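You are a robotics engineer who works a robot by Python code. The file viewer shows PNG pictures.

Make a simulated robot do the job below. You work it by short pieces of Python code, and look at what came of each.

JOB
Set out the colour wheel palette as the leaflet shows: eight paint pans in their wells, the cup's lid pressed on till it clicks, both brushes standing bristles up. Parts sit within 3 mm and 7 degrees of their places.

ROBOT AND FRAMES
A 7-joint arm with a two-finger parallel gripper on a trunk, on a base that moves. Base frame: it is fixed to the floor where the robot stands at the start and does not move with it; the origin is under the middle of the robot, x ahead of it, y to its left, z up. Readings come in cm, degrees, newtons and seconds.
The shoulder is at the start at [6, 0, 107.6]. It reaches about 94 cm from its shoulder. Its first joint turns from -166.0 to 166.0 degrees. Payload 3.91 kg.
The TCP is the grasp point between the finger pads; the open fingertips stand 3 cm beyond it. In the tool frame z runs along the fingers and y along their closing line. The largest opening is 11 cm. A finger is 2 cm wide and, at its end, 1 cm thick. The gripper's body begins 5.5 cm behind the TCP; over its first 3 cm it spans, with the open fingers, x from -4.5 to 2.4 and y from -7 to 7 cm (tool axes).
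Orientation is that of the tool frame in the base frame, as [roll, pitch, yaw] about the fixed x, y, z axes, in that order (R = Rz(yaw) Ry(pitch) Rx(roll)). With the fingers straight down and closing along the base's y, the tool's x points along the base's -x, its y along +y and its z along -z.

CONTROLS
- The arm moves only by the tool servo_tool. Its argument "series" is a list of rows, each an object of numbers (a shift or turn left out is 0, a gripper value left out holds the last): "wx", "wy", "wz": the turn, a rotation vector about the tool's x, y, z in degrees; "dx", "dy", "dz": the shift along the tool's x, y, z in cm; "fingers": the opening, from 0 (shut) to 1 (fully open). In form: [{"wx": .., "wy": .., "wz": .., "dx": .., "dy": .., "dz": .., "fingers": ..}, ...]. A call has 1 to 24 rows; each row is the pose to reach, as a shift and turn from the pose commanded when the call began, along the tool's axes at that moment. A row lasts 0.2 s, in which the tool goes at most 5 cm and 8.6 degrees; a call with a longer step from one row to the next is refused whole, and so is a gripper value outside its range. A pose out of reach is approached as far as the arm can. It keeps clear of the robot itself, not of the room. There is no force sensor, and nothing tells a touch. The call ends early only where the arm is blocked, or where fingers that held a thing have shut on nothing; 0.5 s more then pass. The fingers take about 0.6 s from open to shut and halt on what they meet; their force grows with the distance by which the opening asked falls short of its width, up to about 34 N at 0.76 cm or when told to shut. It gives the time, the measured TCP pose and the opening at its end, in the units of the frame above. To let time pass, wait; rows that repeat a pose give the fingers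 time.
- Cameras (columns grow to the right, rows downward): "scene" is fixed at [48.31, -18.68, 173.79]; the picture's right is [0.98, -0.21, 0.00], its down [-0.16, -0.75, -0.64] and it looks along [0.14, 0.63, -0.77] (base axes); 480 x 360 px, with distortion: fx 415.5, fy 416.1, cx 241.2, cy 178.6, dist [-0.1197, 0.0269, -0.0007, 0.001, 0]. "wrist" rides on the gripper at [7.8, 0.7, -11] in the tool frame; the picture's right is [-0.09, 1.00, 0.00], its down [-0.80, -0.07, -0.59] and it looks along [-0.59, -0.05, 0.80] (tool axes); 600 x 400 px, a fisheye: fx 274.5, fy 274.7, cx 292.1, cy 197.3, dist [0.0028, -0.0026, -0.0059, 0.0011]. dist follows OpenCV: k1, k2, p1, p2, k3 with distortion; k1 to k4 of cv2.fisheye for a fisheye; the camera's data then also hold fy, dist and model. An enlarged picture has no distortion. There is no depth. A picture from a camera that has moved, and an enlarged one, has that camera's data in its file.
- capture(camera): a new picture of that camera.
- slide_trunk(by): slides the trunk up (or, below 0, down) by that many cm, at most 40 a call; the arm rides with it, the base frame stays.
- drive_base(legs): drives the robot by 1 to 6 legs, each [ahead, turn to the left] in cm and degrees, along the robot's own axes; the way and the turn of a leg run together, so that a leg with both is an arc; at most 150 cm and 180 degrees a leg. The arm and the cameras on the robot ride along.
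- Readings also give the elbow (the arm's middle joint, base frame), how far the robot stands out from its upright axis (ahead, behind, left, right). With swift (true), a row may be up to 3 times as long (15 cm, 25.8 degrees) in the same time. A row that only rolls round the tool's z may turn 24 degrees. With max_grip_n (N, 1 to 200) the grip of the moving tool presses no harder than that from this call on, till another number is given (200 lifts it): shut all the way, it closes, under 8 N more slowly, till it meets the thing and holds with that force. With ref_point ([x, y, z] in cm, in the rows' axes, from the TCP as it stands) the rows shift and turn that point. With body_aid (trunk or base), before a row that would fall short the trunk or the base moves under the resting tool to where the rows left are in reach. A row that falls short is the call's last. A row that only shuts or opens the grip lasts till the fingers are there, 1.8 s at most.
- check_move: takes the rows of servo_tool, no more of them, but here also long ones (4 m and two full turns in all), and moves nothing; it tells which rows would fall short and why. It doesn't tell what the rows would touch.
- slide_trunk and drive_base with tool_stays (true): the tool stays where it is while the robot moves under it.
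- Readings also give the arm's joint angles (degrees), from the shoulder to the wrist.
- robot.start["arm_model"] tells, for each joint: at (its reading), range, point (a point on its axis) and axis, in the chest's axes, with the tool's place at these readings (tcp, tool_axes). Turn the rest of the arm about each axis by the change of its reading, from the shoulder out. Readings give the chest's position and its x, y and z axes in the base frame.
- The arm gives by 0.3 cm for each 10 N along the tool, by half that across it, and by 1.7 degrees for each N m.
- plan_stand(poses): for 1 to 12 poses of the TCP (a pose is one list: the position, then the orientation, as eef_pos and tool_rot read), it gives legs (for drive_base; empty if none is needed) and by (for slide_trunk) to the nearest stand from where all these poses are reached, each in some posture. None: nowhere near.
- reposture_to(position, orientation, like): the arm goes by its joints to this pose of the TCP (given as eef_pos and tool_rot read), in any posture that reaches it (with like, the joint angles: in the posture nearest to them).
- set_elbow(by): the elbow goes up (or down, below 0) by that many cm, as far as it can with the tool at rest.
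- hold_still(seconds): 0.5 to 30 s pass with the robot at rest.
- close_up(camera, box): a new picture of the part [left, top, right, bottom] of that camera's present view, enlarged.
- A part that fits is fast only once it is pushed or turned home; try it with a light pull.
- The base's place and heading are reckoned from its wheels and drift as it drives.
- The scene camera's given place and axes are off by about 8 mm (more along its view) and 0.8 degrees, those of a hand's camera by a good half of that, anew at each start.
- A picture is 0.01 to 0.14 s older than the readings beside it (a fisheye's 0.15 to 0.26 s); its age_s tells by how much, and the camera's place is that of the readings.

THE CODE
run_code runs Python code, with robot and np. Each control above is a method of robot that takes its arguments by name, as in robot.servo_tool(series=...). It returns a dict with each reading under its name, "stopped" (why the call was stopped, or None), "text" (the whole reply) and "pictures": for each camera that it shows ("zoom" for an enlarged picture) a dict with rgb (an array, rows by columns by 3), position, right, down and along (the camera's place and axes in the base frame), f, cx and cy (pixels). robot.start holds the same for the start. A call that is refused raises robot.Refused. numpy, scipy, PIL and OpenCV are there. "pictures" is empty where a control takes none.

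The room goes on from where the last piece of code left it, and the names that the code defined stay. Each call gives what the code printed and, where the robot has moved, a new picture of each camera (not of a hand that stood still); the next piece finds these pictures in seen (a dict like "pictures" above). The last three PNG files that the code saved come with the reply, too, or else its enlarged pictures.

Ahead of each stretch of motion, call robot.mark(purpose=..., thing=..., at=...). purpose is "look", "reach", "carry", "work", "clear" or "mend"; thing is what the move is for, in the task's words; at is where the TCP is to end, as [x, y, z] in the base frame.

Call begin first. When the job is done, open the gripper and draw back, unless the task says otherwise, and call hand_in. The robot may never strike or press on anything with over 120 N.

Request:
begin()

```text
The code runs in /workdir/runs/start0.
clock: 0.0
eef_pos: [47.5, -7.31, 113.1]
tool_rot: [180.0, 0.0, -180.0]
grip_width: 10.99
joint angles: [-27.1, 9.7, -41.4, 107.1, 7.0, 65.8, -16.9]
elbow: [15.35, 2.05, 144.6]
trunk travel left (down, up): [-52.1, 8.9]
robot x, y, heading: [0.03, 0.13, 0.2]
stands out: [52.5, 25.0, 28.0, 25.8]
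chest position: [0.04, 0.02, 107.58]
chest axes: [[1.0, 0.0, 0.0], [0.0, 1.0, -0.0001], [0.0, 0.0001, 1.0]]
at 0 s; pictures: scene, wrist
```

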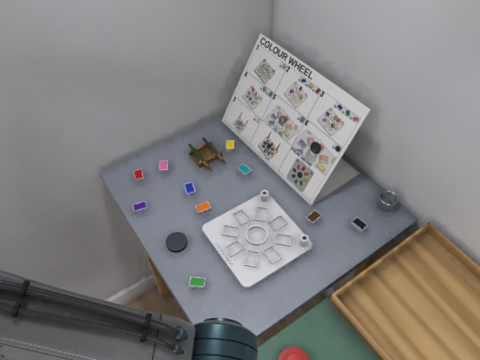

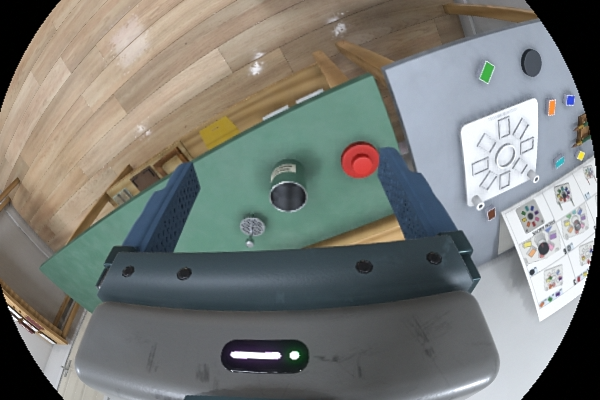

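```python
from PIL import Image
import cv2
print({k:v for k,v in robot.start.items() if k not in('pictures','text')})
def save(p,name,scale=1):
    im=Image.fromarray(p['rgb'] if isinstance(p,dict) else p)
    if scale!=1: im=im.resize((int(im.width*scale),int(im.height*scale)),Image.LANCZOS)
    im.save(name)
r=robot.close_up(camera='scene',box=[215,25,380,210])
z=r['pictures']['zoom']; print({k:v for k,v in z.items() if k!='rgb'}, z['rgb'].shape)
save(z,'a.png',2)
r=robot.close_up(camera='scene',box=[90,110,430,340])
z=r['pictures']['zoom']; 
save(z,'b.png',2)
```

```text
{'stopped': None, 'clock': 0.0, 'eef_pos': [47.5, -7.31, 113.1], 'tool_rot': [180.0, 0.0, -180.0], 'grip_width': 10.99, 'joint angles': [-27.1, 9.7, -41.4, 107.1, 7.0, 65.8, -16.9], 'elbow': [15.35, 2.05, 144.6], 'trunk travel left (down, up)': [-52.1, 8.9], 'robot x, y, heading': [0.03, 0.13, 0.2], 'stands out': [52.5, 25.0, 28.0, 25.8], 'chest position': [0.04, 0.02, 107.58], 'chest axes': [[1.0, 0.0, 0.0], [0.0, 1.0, -0.0001], [0.0, 0.0001, 1.0]], 'arm_model': {'at': [-27.06, 9.69, -41.44, 107.11, 7.01, 65.76, -16.86], 'range': [[-164.0, 164.0], [-84.0, 118.0], [-147.0, 147.0], [2.0, 147.0], [-164.0, 164.0], [-115.0, 115.0], [-172.0, 172.0]], 'point': [[6.0, -0.01, -15.99], [6.0, -0.01, 0.01], [7.7, 0.87, 11.24], [15.32, 1.94, 36.99], [26.7, -1.02, 35.81], [47.47, -7.32, 26.04], [47.47, -7.32, 19.04]], 'axis': [[0.0, 0.0001, -1.0], [-0.455, 0.8905, 0.0], [0.1499, 0.0765, 0.9857], [0.2399, 0.9644, -0.1114], [0.8726, -0.2645, -0.4106], [0.2901, 0.957, 0.0], [0.0, 0.0, -1.0]], 'slides': [False, False, False, False, False, False, False], 'tcp': [47.47, -7.32, 5.54], 'tool_axes': [[-1.0, 0.0001, 0.0], [0.0001, 1.0, 0.0], [0.0, 0.0, -1.0]]}}
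{'position': array([ 48.31, -18.68, 173.79]), 'right': array([ 0.9768, -0.2143,  0.    ]), 'down': array([-0.1641, -0.7478, -0.6433]), 'along': array([ 0.1379,  0.6284, -0.7656]), 'f': 785.3, 'cx': 130.3, 'cy': 298.2, 'age_s': 0.045} (358, 480, 3)
at 0 s; pictures: a.png, b.png
```

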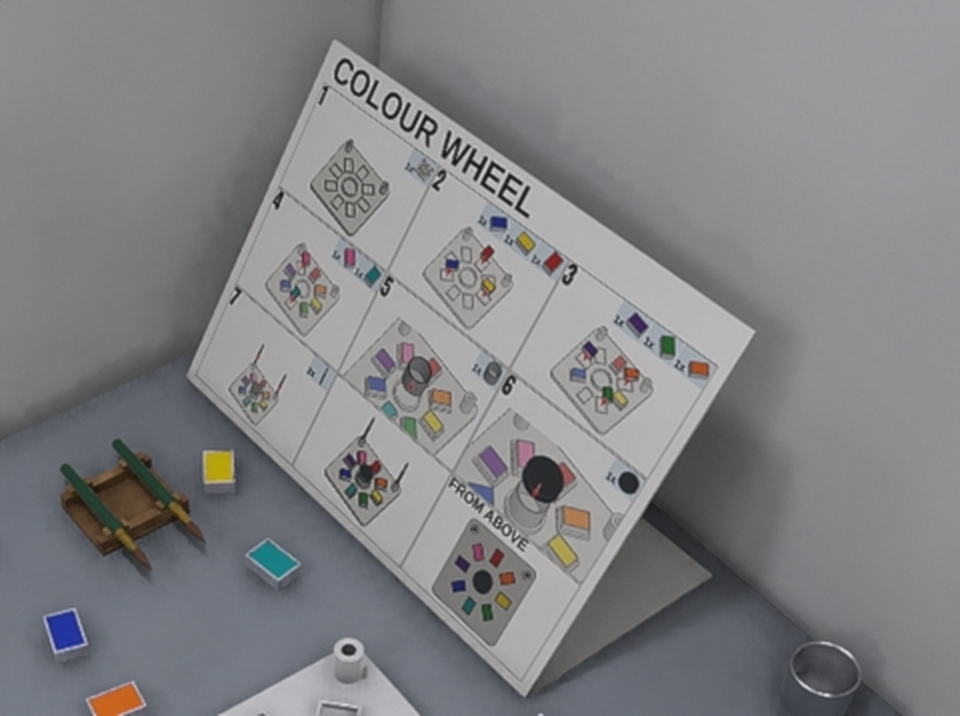

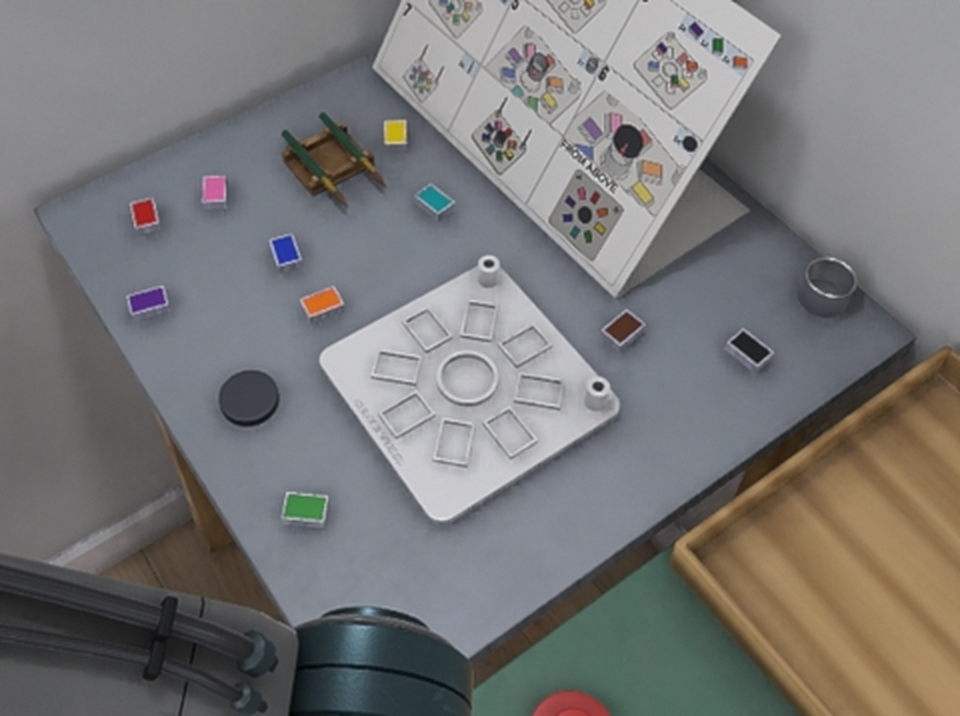

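```python
def cu(cam,box,name,scale=2):
    r=robot.close_up(camera=cam,box=box)
    z=r['pictures']['zoom']
    save(z,name,scale)
    return z
z1=cu('scene',[240,50,320,110],'a.png')
z2=cu('scene',[290,85,370,145],'b.png')
z3=cu('scene',[265,135,345,200],'c.png')
```

```text
at 0 s; pictures: a.png, b.png, c.png
```

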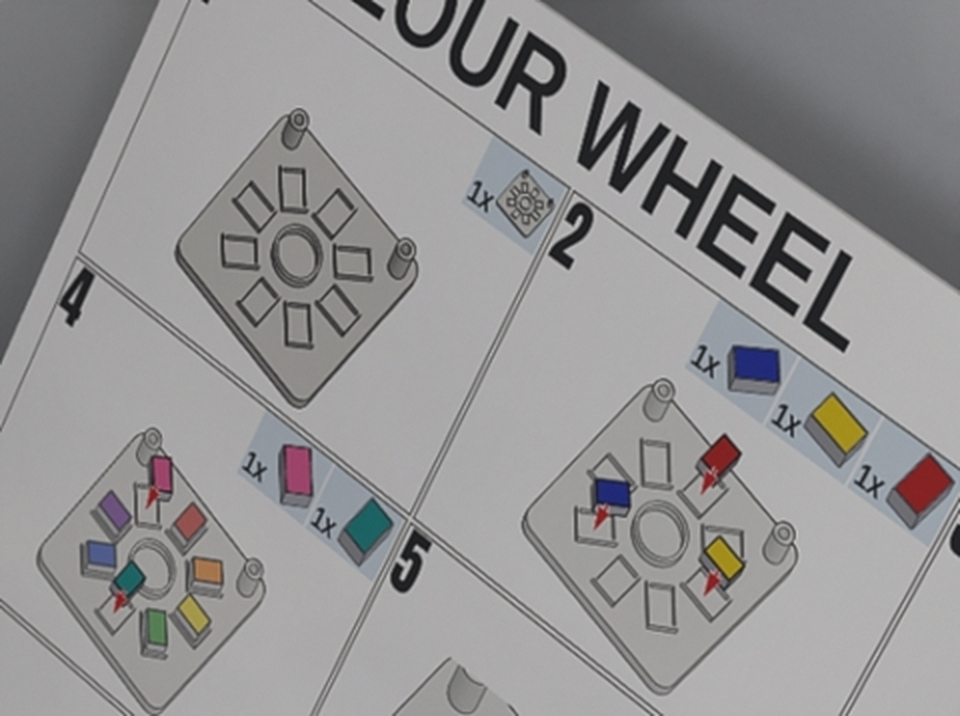

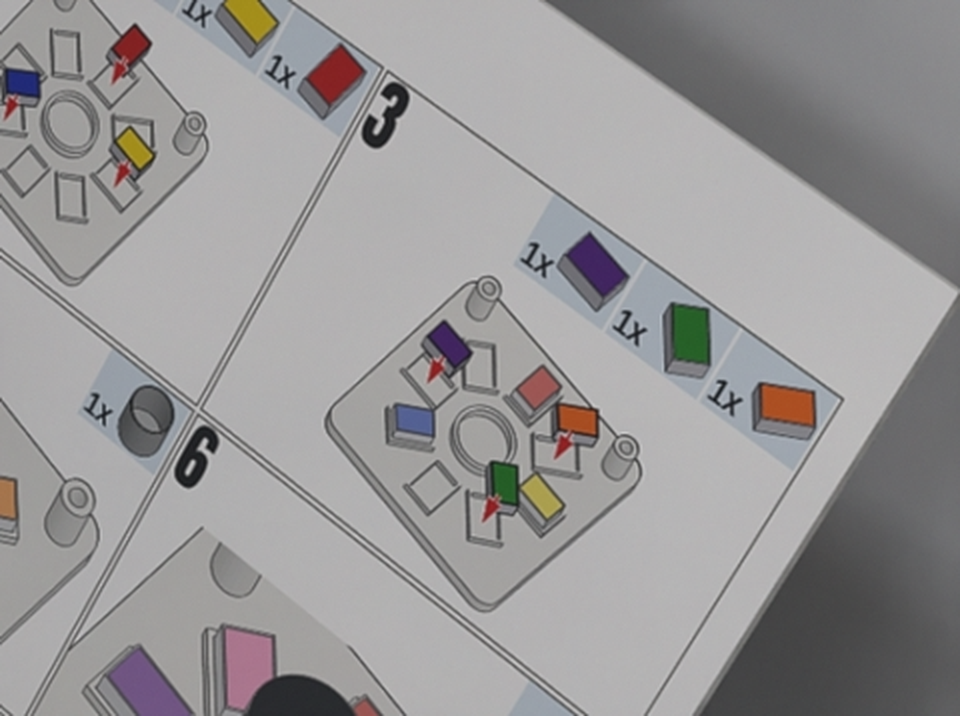

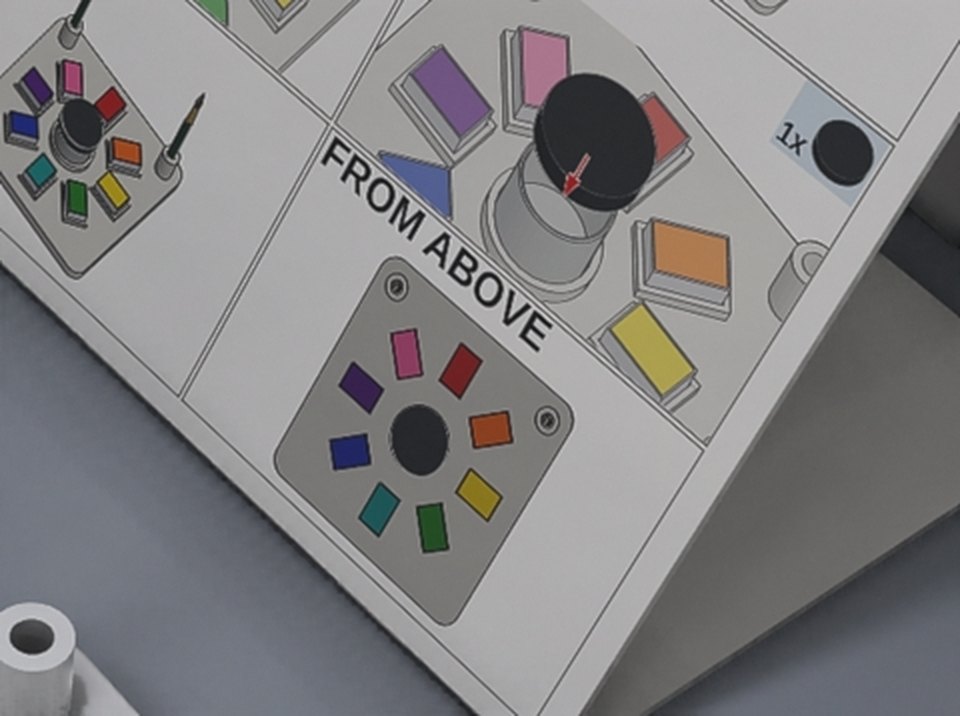

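```python
z1=cu('scene',[222,105,302,165],'a.png')
z2=cu('scene',[200,185,320,290],'b.png')
z3=cu('scene',[175,125,255,185],'c.png')
```

```text
at 0 s; pictures: a.png, b.png, c.png
```

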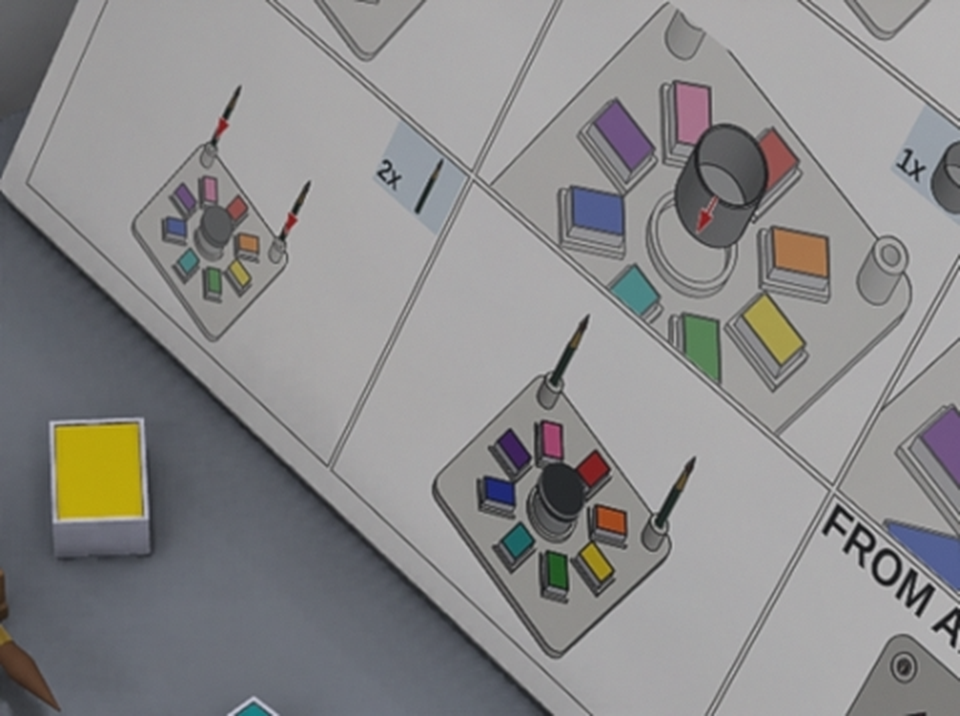

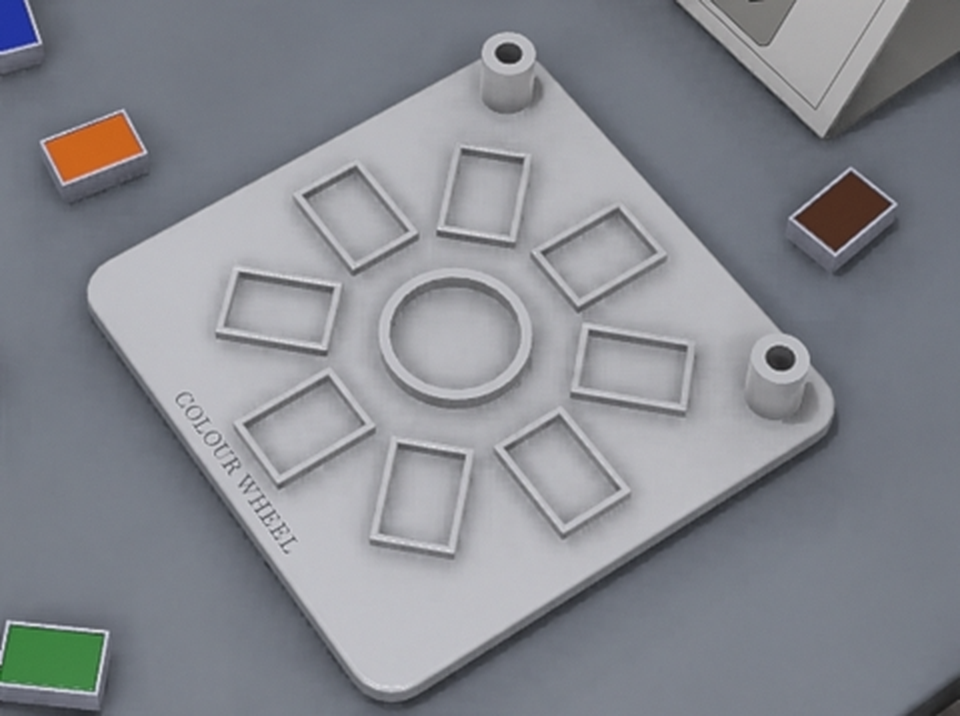

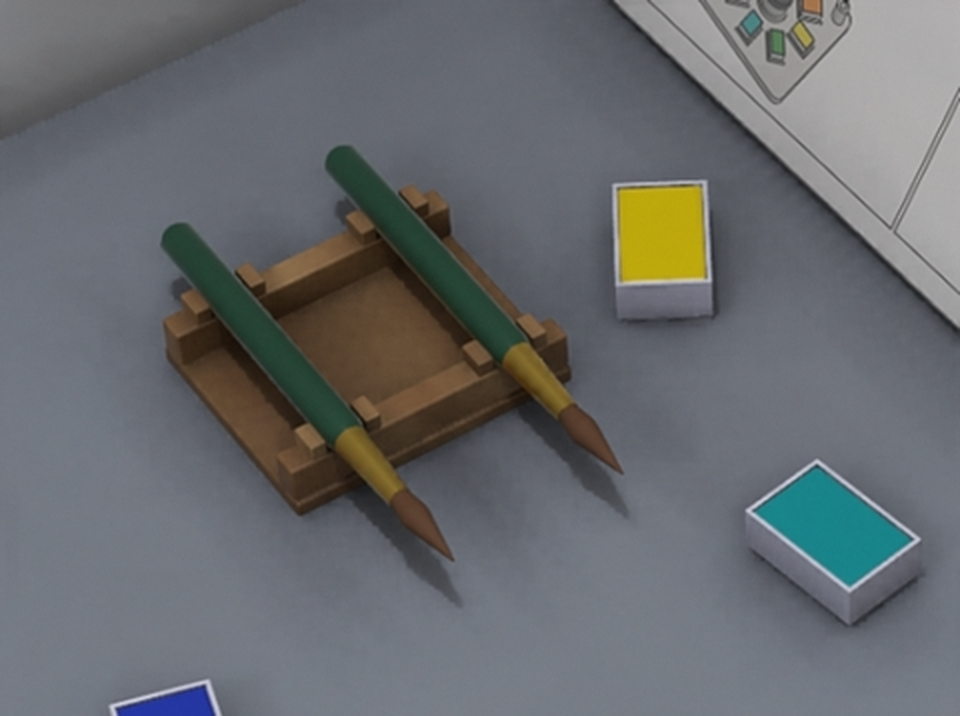

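```python
zp=z2; zb=z3
P0=robot.start['pictures']
print({k:v for k,v in P0['wrist'].items() if k!='rgb'})
print({k:v for k,v in P0['scene'].items() if k!='rgb'})
w1=cu('wrist',[440,90,580,230],'a.png',1.6)
print({k:v for k,v in w1.items() if k!='rgb'},w1['rgb'].shape)
w2=cu('wrist',[470,30,600,170],'b.png',1.6)
zc=cu('scene',[345,175,425,235],'c.png')
```

```text
{'position': array([ 39.75,  -6.61, 124.14]), 'right': array([ 8.91e-02,  9.96e-01, -4.00e-04]), 'down': array([ 0.8012, -0.0714,  0.594 ]), 'along': array([ 0.5916, -0.0533, -0.8045]), 'f': 274.5, 'cx': 292.1, 'cy': 197.3, 'fy': 274.7, 'dist': array([ 0.0028, -0.0026, -0.0059,  0.0011]), 'model': 'fisheye', 'age_s': 0.199}
{'position': array([ 48.31, -18.68, 173.79]), 'right': array([ 0.9768, -0.2143,  0.    ]), 'down': array([-0.1641, -0.7478, -0.6433]), 'along': array([ 0.1379,  0.6284, -0.7656]), 'f': 415.5, 'cx': 241.2, 'cy': 178.6, 'fy': 416.1, 'dist': array([-0.1197,  0.0269, -0.0007,  0.001 ,  0.    ]), 'model': 'radial', 'age_s': 0.045}
{'position': array([ 39.75,  -6.61, 124.14]), 'right': array([ 8.91e-02,  9.96e-01, -4.00e-04]), 'down': array([ 0.8012, -0.0714,  0.594 ]), 'along': array([ 0.5916, -0.0533, -0.8045]), 'f': 255.7, 'cx': 51.6, 'cy': 548.1, 'age_s': 0.199} (600, 600, 3)
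at 0 s; pictures: a.png, b.png, c.png
```

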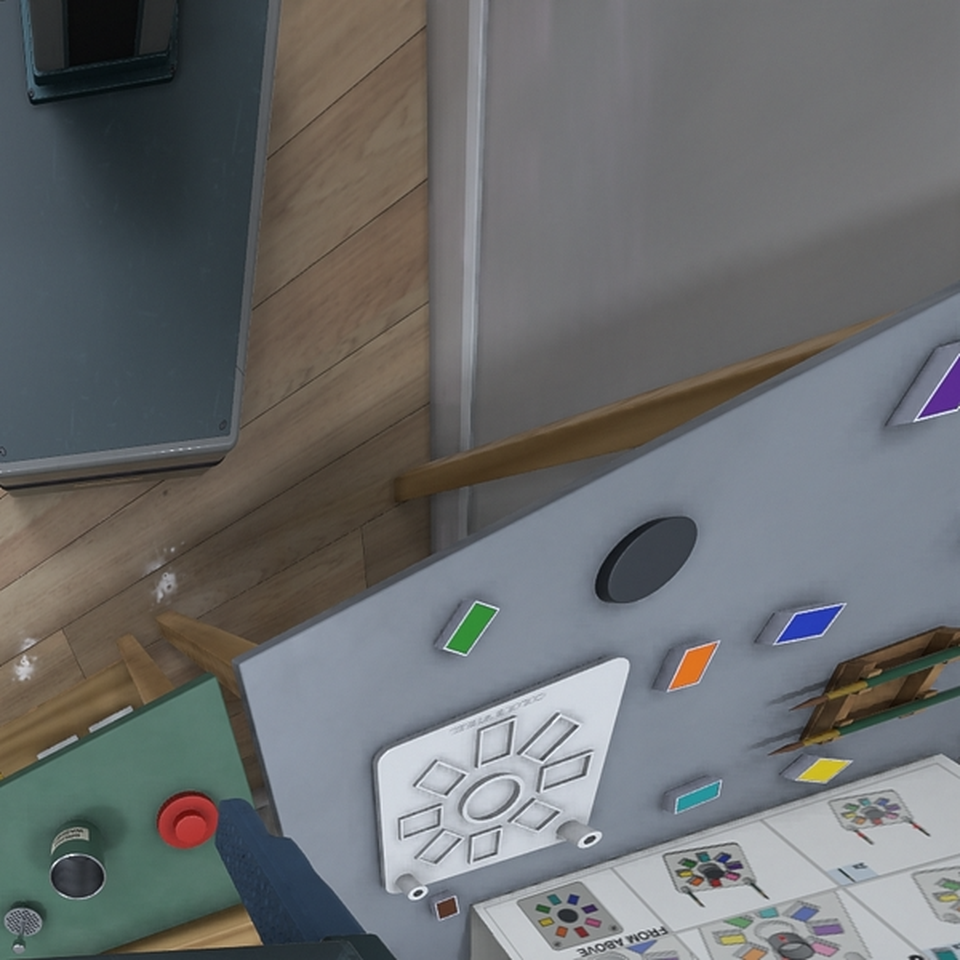

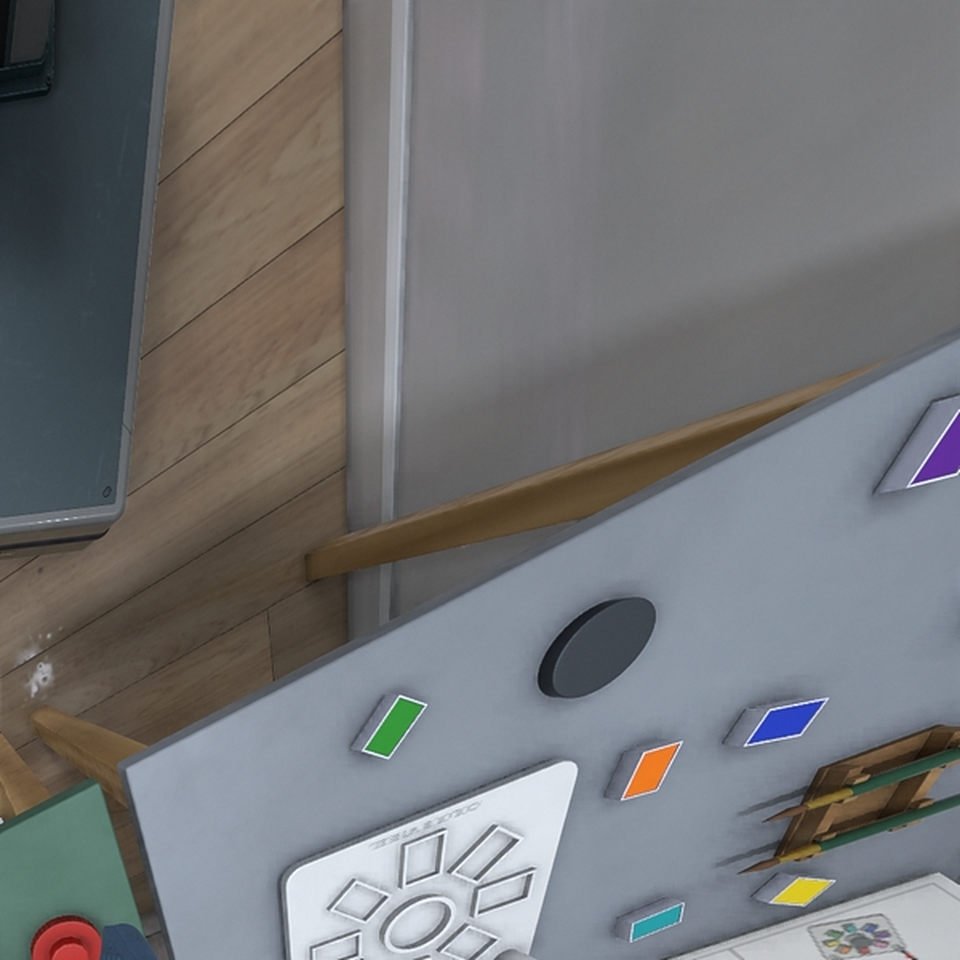

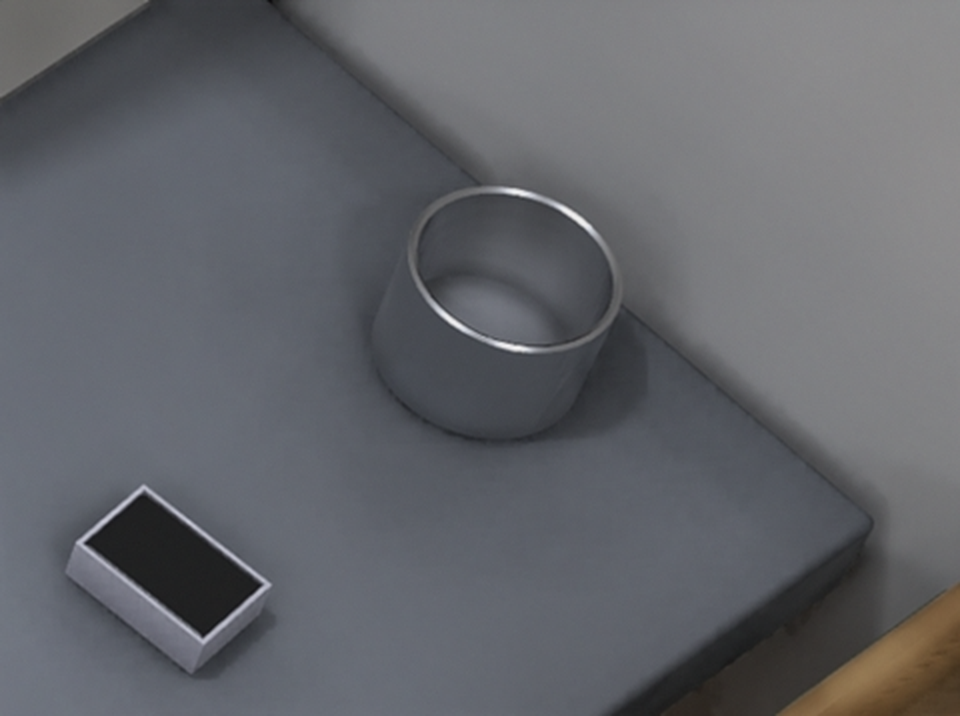

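```python
from scipy.spatial.transform import Rotation as Rot
from scipy.optimize import least_squares
np.set_printoptions(precision=3,suppress=True,linewidth=160)
def camR(p):
    M=np.stack([p['right'],p['down'],p['along']],1).astype(float)
    U,_,Vt=np.linalg.svd(M); return U@Vt
def rayc(p,u,v):
    f=p['f']; fy=p.get('fy',f)
    K=np.array([[f,0,p['cx']],[0,fy,p['cy']],[0,0,1.]])
    m=p.get('model')
    if m=='fisheye':
        x=(u-p['cx'])/f; y=(v-p['cy'])/fy; td=np.hypot(x,y); th=td; k=p['dist']
        for i in range(20): th=td/(1+k[0]*th**2+k[1]*th**4+k[2]*th**6+k[3]*th**8)
        d=np.array([x/td*np.sin(th),y/td*np.sin(th),np.cos(th)])
    elif m=='radial':
        q=cv2.undistortPoints(np.array([[[u,v]]],float),K,np.array(p['dist']))[0,0]; d=np.array([q[0],q[1],1])
    else: d=np.array([(u-p['cx'])/f,(v-p['cy'])/fy,1])
    return d/np.linalg.norm(d)
def ray(p,u,v): return np.array(p['position'],float),camR(p)@rayc(p,u,v)
def onz(p,u,v,z):
    o,d=ray(p,u,v); return o+d*(z-o[2])/d[2]
def projc(p,c):
    c=np.atleast_2d(c)
    f=p['f']; fy=p.get('fy',f); m=p.get('model')
    if m=='fisheye':
        r=np.hypot(c[:,0],c[:,1]); th=np.arctan2(r,c[:,2]); k=p['dist']
        td=th*(1+k[0]*th**2+k[1]*th**4+k[2]*th**6+k[3]*th**8)
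        x=c[:,0]/r*td; y=c[:,1]/r*td
    else:
        x=c[:,0]/c[:,2]; y=c[:,1]/c[:,2]
        if m=='radial':
            k=p['dist']; r2=x*x+y*y; g=1+k[0]*r2+k[1]*r2**2+k[4]*r2**3
            x,y=x*g+2*k[2]*x*y+k[3]*(r2+2*x*x), y*g+k[2]*(r2+2*y*y)+2*k[3]*x*y
    return np.stack([p['cx']+f*x,p['cy']+fy*y],1)
def proj(p,X):
    return projc(p,(np.atleast_2d(X)-p['position'])@camR(p))
def tri(rays):
    A=np.zeros((3,3));b=np.zeros(3)
    for o,d in rays:
        M=np.eye(3)-np.outer(d,d);A+=M;b+=M@o
    X=np.linalg.solve(A,b)
    return X,[np.linalg.norm(np.cross(X-o,d)) for o,d in rays]
pairs={'green':((55,657),(470,628)),'orange':((94,150),(693,666)),'sockL':((508,53),(588,840)),'sockR':((780,358),(417,892)),'centre':((455,334),(491,797)),'brown':((842,210),(446,907))}
for k,(a,b) in pairs.items():
    print(k,tri([ray(zp,a[0]/2,a[1]/2),ray(w1,b[0]/1.6,b[1]/1.6)]))
for k,(a,b) in {'yellow':((661,233),(824,770)),'teal':((833,524),(699,796))}.items():
    print(k,tri([ray(zb,a[0]/2,a[1]/2),ray(w1,b[0]/1.6,b[1]/1.6)]))
```

```text
green (array([47.293, 28.783, 79.56 ]), [np.float64(0.4247012599804664), np.float64(0.4247012599804553)])
orange (array([52.101, 49.575, 81.425]), [np.float64(0.4558703266455927), np.float64(0.4558703266456055)])
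sockL (array([69.571, 49.102, 83.595]), [np.float64(0.1879165515623924), np.float64(0.1879165515623919)])
sockR (array([76.164, 33.06 , 83.082]), [np.float64(0.08895453812097212), np.float64(0.08895453812096628)])
centre (array([64.774, 38.48 , 80.418]), [np.float64(0.2680402896748077), np.float64(0.2680402896748187)])
brown (array([81.555, 40.62 , 80.549]), [np.float64(0.08146892971158022), np.float64(0.08146892971157939)])
yellow (array([64.189, 71.683, 81.485]), [np.float64(0.39557112162641606), np.float64(0.3955711216263974)])
teal (array([66.442, 61.106, 81.175]), [np.float64(0.39765439865803764), np.float64(0.39765439865804675)])
at 0 s; pictures: none, as the robot has not moved
```

```python
def ortho(p,x0,x1,y0,y1,z,s=10,grid=5):
    # picture up = +x, picture right = -y
    xs=np.arange(x1,x0,-1/s); ys=np.arange(y1,y0,-1/s)
    X,Y=np.meshgrid(xs,ys,indexing='ij')
    uv=proj(p,np.stack([X.ravel(),Y.ravel(),np.full(X.size,z)],1)).reshape(X.shape+(2,)).astype(np.float32)
    im=cv2.remap(p['rgb'],uv[...,0],uv[...,1],cv2.INTER_CUBIC)
    if grid:
        ov=im.copy()
        for x in np.arange(np.ceil(x0/grid)*grid,x1,grid):
            r=int(round((x1-x)*s)); cv2.line(ov,(0,r),(im.shape[1],r),(255,255,0),1); cv2.putText(im,'%g'%x,(2,r-2),0,0.4,(255,255,0),1);cv2.putText(ov,'%g'%x,(2,r-2),0,0.4,(255,255,0),1)
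        for y in np.arange(np.ceil(y0/grid)*grid,y1,grid):
            c=int(round((y1-y)*s)); cv2.line(ov,(c,0),(c,im.shape[0]),(255,255,0),1); cv2.putText(im,'%g'%y,(c+2,12),0,0.4,(255,255,0),1);cv2.putText(ov,'%g'%y,(c+2,12),0,0.4,(255,255,0),1)
        im=cv2.addWeighted(im,0.75,ov,0.25,0)
    return im
zall=cu('scene',[60,20,480,360],'b.png')
save(ortho(zall,20,115,0,100,79.5),'a.png')
for n,uv in {'tblNL':(100,174),'tblFR':(417,221),'tblNR':(238,343),'lfBL':(222,121),'lfBR':(311,205)}.items():
    print(n,onz(P0['scene'],*uv,79.5))
```

```text
tblNL [23.787 69.668 79.5  ]
tblFR [109.806  33.146  79.5  ]
tblNR [54.191 11.565 79.5  ]
lfBL [64.395 84.775 79.5  ]
lfBR [82.454 44.986 79.5  ]
at 0 s; pictures: b.png, a.png
```

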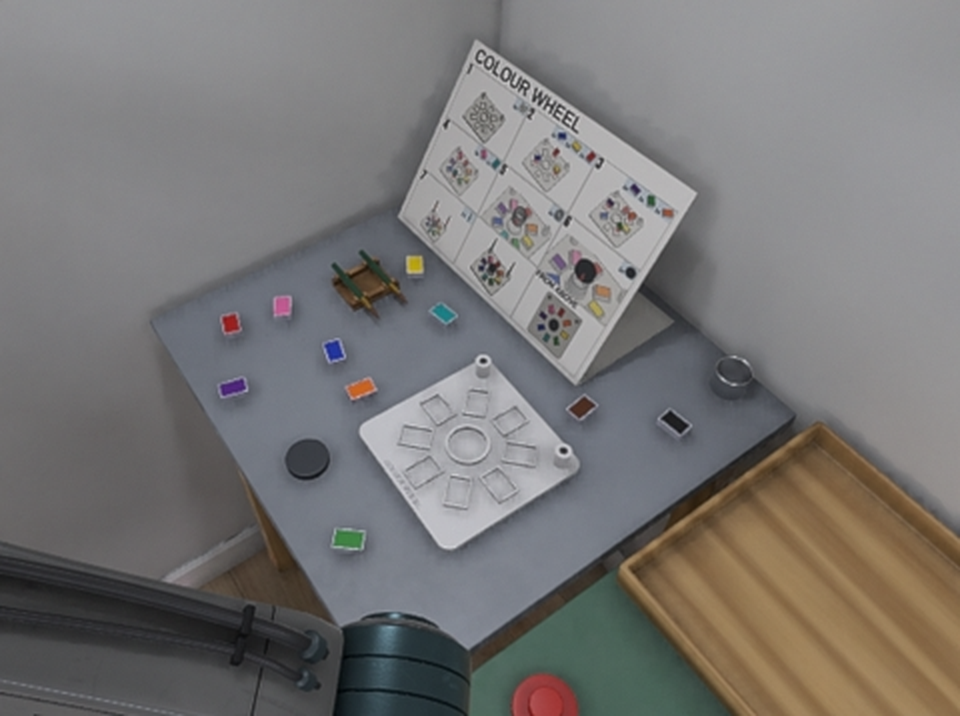

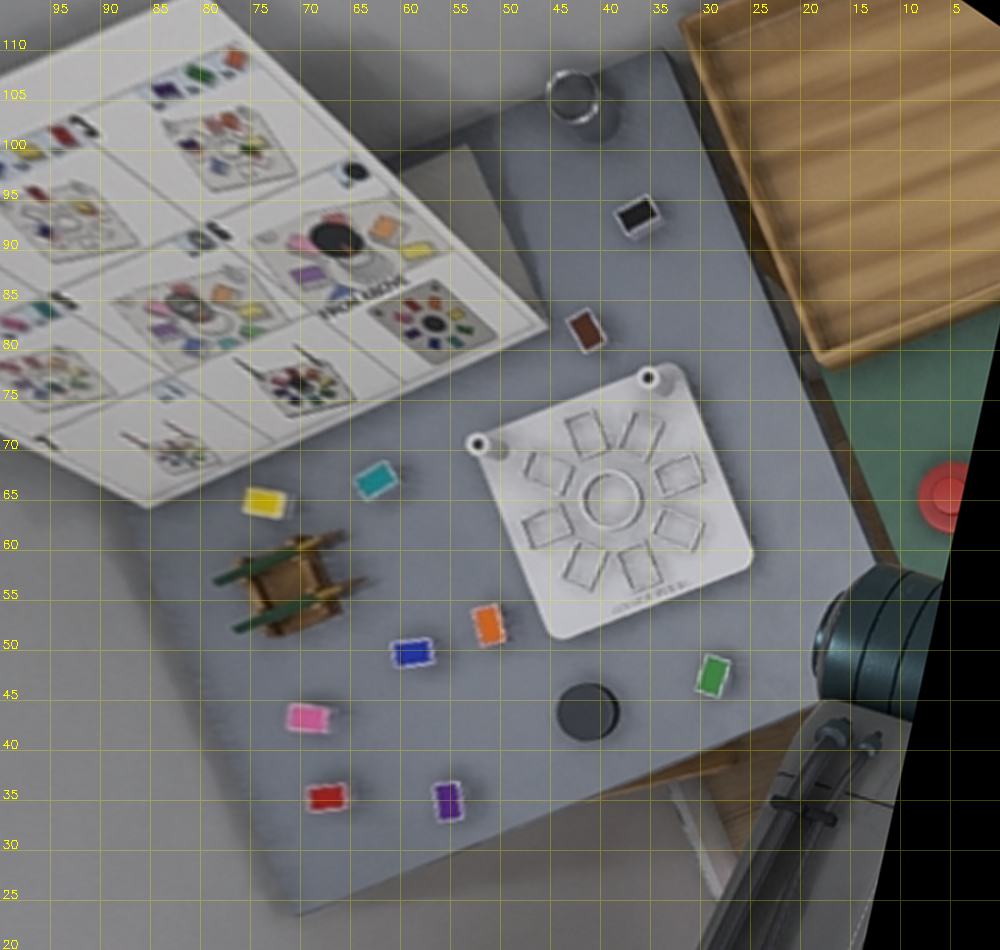

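```python
th=np.radians(21); A=np.array([np.cos(th),np.sin(th),0]); B=np.array([-np.sin(th),np.cos(th),0])
def ab(X): return np.array([X@A,X@B,X[2]])
for n,uv,z in [('legL',(397,490),0),('legR',(160,620),0),('legG',(125,640),0),('tblcorner',(240,663),79.5),('tbledge',(950,293),79.5),('wall1',(428,100),0),('wall2',(430,530),0),('greencorner',(217,678),79.5)]:
    X=onz(w1,uv[0]/1.6,uv[1]/1.6,z); print(n,X,ab(X))
for z in (10,20,25,30,35):
    print(z,[onz(w1,u/1.6,v/1.6,z) for u,v in [(238,440),(282,5),(5,468),(176,80),(30,103)]])
w3=cu('wrist',[200,0,480,140],'a.png',1.6)
save(P0['wrist'],'b.png',2)
```

```text
legL [30.868 64.225  0.   ] [51.834 48.897  0.   ]
legR [50.841 12.377  0.   ] [51.9   -6.665  0.   ]
legG [54.532  3.271  0.   ] [ 52.082 -16.489   0.   ]
tblcorner [48.03   8.094 79.5  ] [47.74  -9.655 79.5  ]
tbledge [29.944 51.727 79.5  ] [46.492 37.56  79.5  ]
wall1 [-15.153  52.692   0.   ] [ 4.737 54.623  0.   ]
wall2 [38.588 74.326  0.   ] [62.661 55.56   0.   ]
greencorner [49.19   5.995 79.5  ] [ 48.071 -12.031  79.5  ]
10 [array([21.481, 25.23 , 10.   ]), array([-19.38 ,  25.609,  10.   ]), array([ 21.281, -20.545,  10.   ]), array([-15.462,  11.622,  10.   ]), array([-15.639,  -9.34 ,  10.   ])]
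20 [array([23.081, 22.441, 20.   ]), array([-14.2  ,  22.786,  20.   ]), array([ 22.899, -19.325,  20.   ]), array([-10.625,  10.025,  20.   ]), array([-10.786,  -9.101,  20.   ])]
25 [array([23.882, 21.046, 25.   ]), array([-11.609,  21.375,  25.   ]), array([ 23.708, -18.714,  25.   ]), array([-8.206,  9.226, 25.   ]), array([-8.36 , -8.981, 25.   ])]
30 [array([24.682, 19.651, 30.   ]), array([-9.019, 19.963, 30.   ]), array([ 24.517, -18.104,  30.   ]), array([-5.788,  8.427, 30.   ]), array([-5.933, -8.862, 30.   ])]
35 [array([25.482, 18.256, 35.   ]), array([-6.429, 18.552, 35.   ]), array([ 25.326, -17.493,  35.   ]), array([-3.369,  7.629, 35.   ]), array([-3.507, -8.742, 35.   ])]
at 0 s; pictures: a.png, b.png
```

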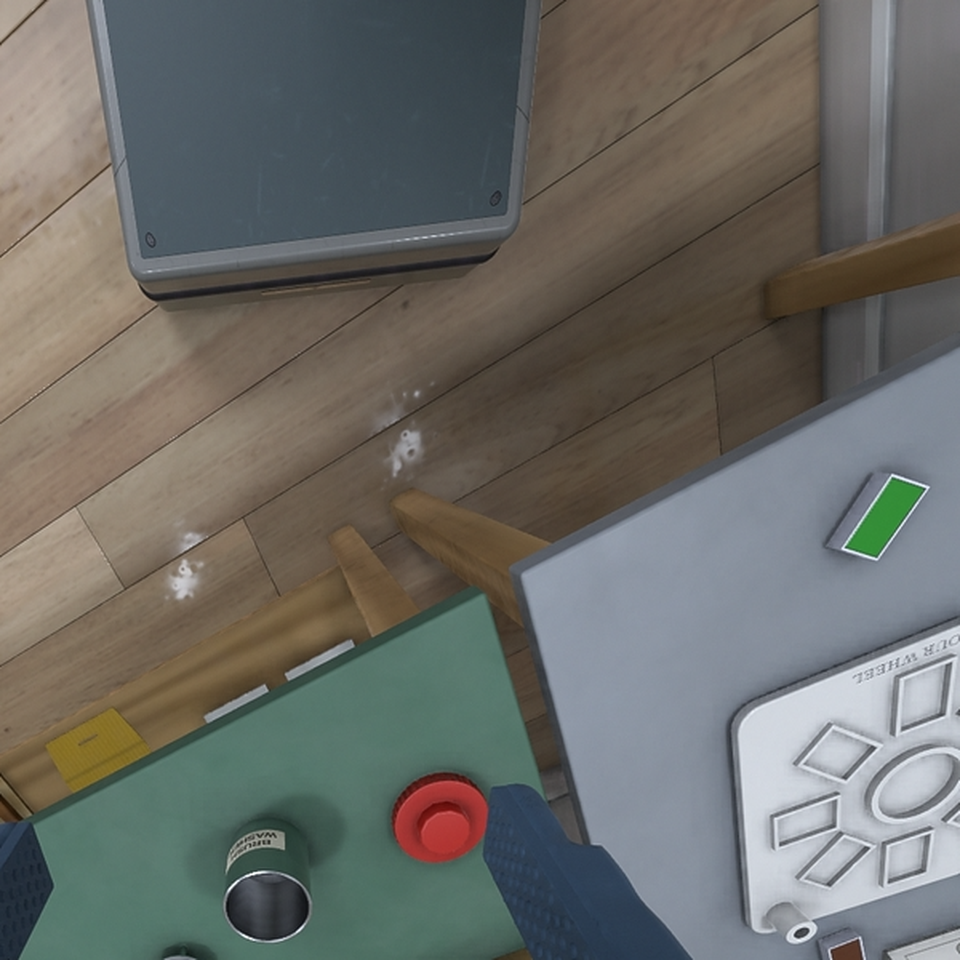

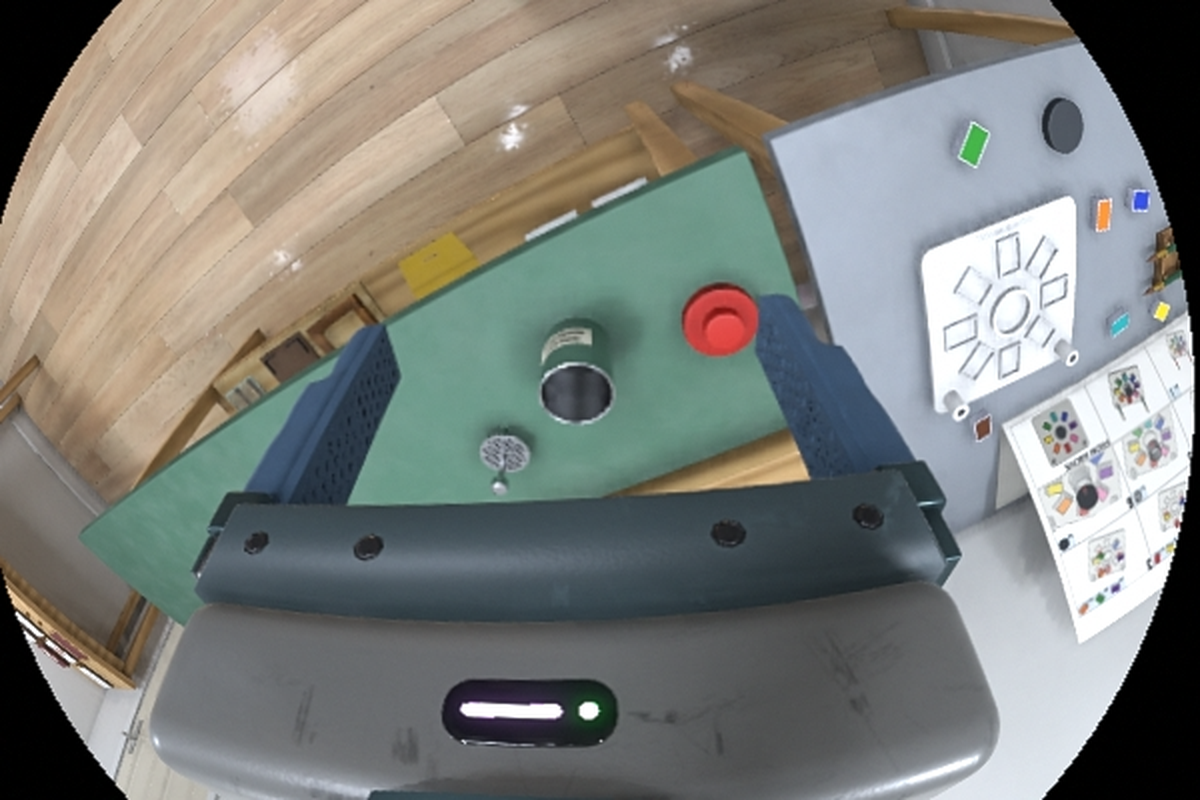

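```python
S0=P0['scene']
pix={'red':(138,174),'pink':(164,165),'purple':(140,206),'blue':(190,188),'orange':(204,207),'green':(198,282),'yellow':(230,145),'teal':(245,169),'brown':(314,217),'black':(360,224),'lid':(177,242),'cup':(388,200),'sockL':(265,193),'sockR':(304,238),'centre':(257,234)}
SZ={}
for k,(u,v) in pix.items():
    SZ[k]=robot.close_up(camera='scene',box=[u-36,v-27,u+36,v+27])['pictures']['zoom']
from scipy import ndimage as ndi
def rect_patch(p,c,half,z,s):
    return ortho(p,c[0]-half,c[0]+half,c[1]-half,c[1]+half,z,s=s,grid=0)
def pan_fit(p,c,z,half=3.5,s=40,ret=False):
    im=rect_patch(p,c,half,z,s); f=cv2.GaussianBlur(im,(0,0),1).astype(float)
    n=im.shape[0]//2
    col=np.median(f[n-12:n+12,n-12:n+12].reshape(-1,3),0)
    d=np.linalg.norm(f-col,axis=2)
    thr=0.45*np.linalg.norm(col-np.array([170,170,180]))
    lab,_=ndi.label(ndi.binary_opening(d<thr,iterations=2)); m=ndi.binary_fill_holes(lab==lab[n,n])
    rr,cc=np.nonzero(m); X=c[0]+half-rr/s; Y=c[1]+half-cc/s
    ce=np.array([X.mean(),Y.mean(),z]); C=np.cov(np.stack([X,Y])); w,V=np.linalg.eigh(C)
    ang=np.degrees(np.arctan2(V[1,1],V[0,1]))%180
    out=(ce,ang,np.sqrt(12*w[::-1]))
    if ret:
        im=im.copy(); cs,_=cv2.findContours(m.astype(np.uint8),0,1); cv2.drawContours(im,cs,-1,(255,0,255),1); return out,im
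    return out
ims=[];PS={}
for k in list(pix)[:10]:
    c=onz(S0,*pix[k],81)
    o,im=pan_fit(SZ[k],c,81,ret=True); ims.append(im[:280,:280]); PS[k]=o
    print(k,o,ab(o[0]))
save(np.vstack([np.hstack(ims[:5]),np.hstack(ims[5:])]),'a.png')
save(SZ['lid'],'b.png',2); 
zw=cu('scene',[85,95,245,215],'c.png')
```

```text
red (array([35.562, 65.769, 81.   ]), np.float64(95.00886482570426), array([3.439, 2.232])) [56.769 48.656 81.   ]
pink (array([43.352, 67.613, 81.   ]), np.float64(81.91098154160638), array([3.368, 2.174])) [64.703 47.586 81.   ]
purple (array([35.196, 53.842, 81.   ]), np.float64(7.82813985906111), array([3.488, 2.215])) [52.154 37.653 81.   ]
blue (array([49.804, 57.354, 81.   ]), np.float64(96.19903011509193), array([3.449, 2.245])) [67.05  35.696 81.   ]
orange (array([52.522, 49.812, 81.   ]), np.float64(13.933605587023948), array([3.476, 2.169])) [66.884 27.681 81.   ]
green (array([47.527, 27.809, 81.   ]), np.float64(161.57045924465126), array([3.492, 2.251])) [54.336  8.93  81.   ]
yellow (array([64.593, 71.956, 81.   ]), np.float64(80.07323565324093), array([3.376, 2.21 ])) [86.089 44.029 81.   ]
teal (array([66.764, 60.981, 81.   ]), np.float64(121.24522612967317), array([3.486, 2.249])) [84.184 33.004 81.   ]
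brown (array([81.462, 40.219, 81.   ]), np.float64(29.780240232853515), array([3.503, 2.25 ])) [90.465  8.354 81.   ]
black (array([92.895, 35.268, 81.   ]), np.float64(118.58416030319918), array([3.501, 2.229])) [99.364 -0.365 81.   ]
at 0 s; pictures: a.png, b.png, c.png
```

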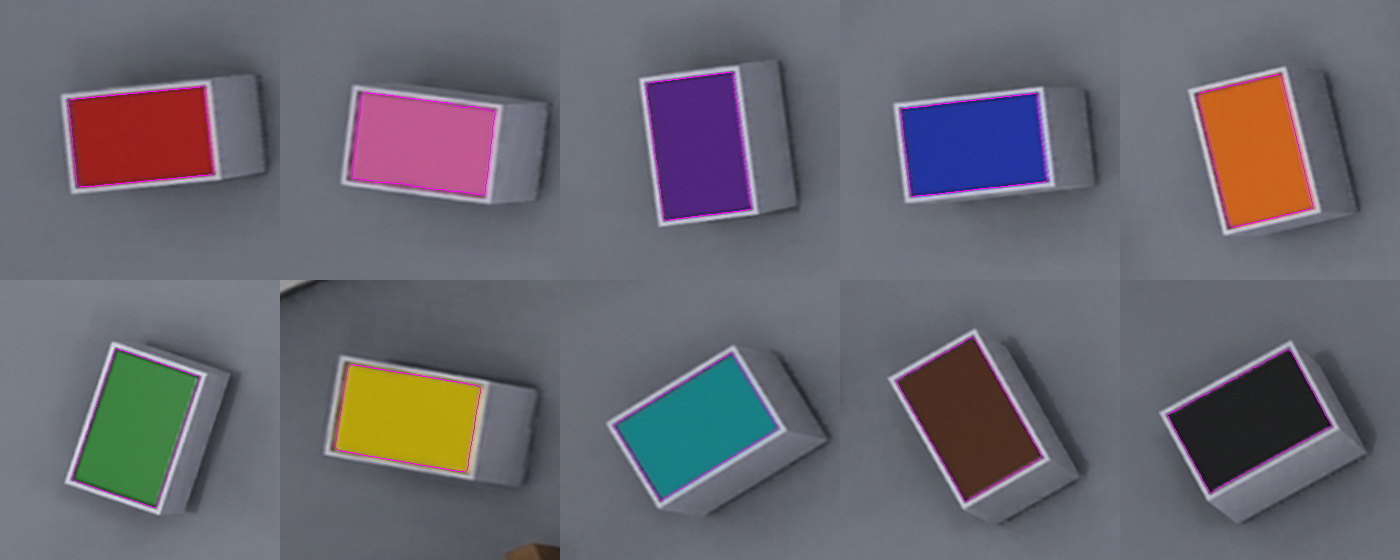

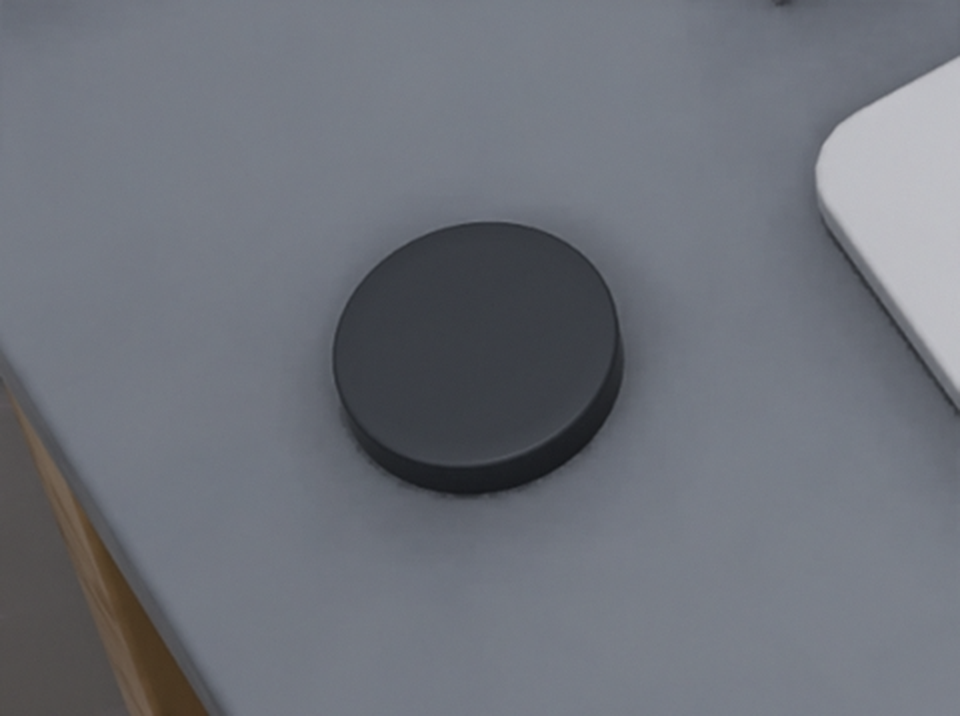

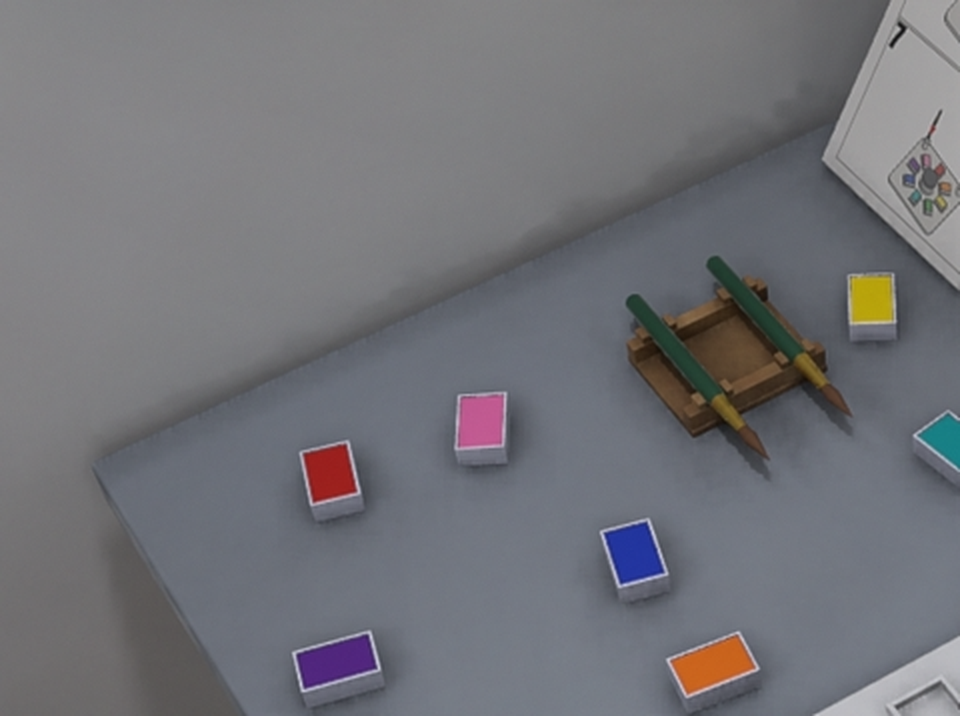

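```python
save(ortho(zp,50,80,23,53,80.5,s=36,grid=0),'a.png')
save(ortho(zb,48,68,60,80,82,s=45,grid=2),'b.png')
save(np.hstack([ortho(SZ['cup'],96,108,34,46,84,s=50,grid=2),ortho(SZ['lid'],38,50,34,46,80.5,s=50,grid=2)]),'c.png')
for uv in [(95,467),(820,130)]:
    print(ab(onz(zw,uv[0]/2,uv[1]/2,79.6)))
for uv,b in [((261,34),55),((371,108),12.4)]:
    o,d=ray(S0,*uv); X=o+d*(b-o@B)/(d@B); print('leaflet top',ab(X))
print(ab(onz(S0,222,121,79.6)),ab(onz(S0,311,205,79.6)))
```

```text
[47.186 56.834 79.6  ]
[91.68  58.424 79.6  ]
leaflet top [104.572  55.    108.076]
leaflet top [107.288  12.4   108.495]
[90.443 55.971 79.6  ] [93.041 12.4   79.6  ]
at 0 s; pictures: a.png, b.png, c.png
```

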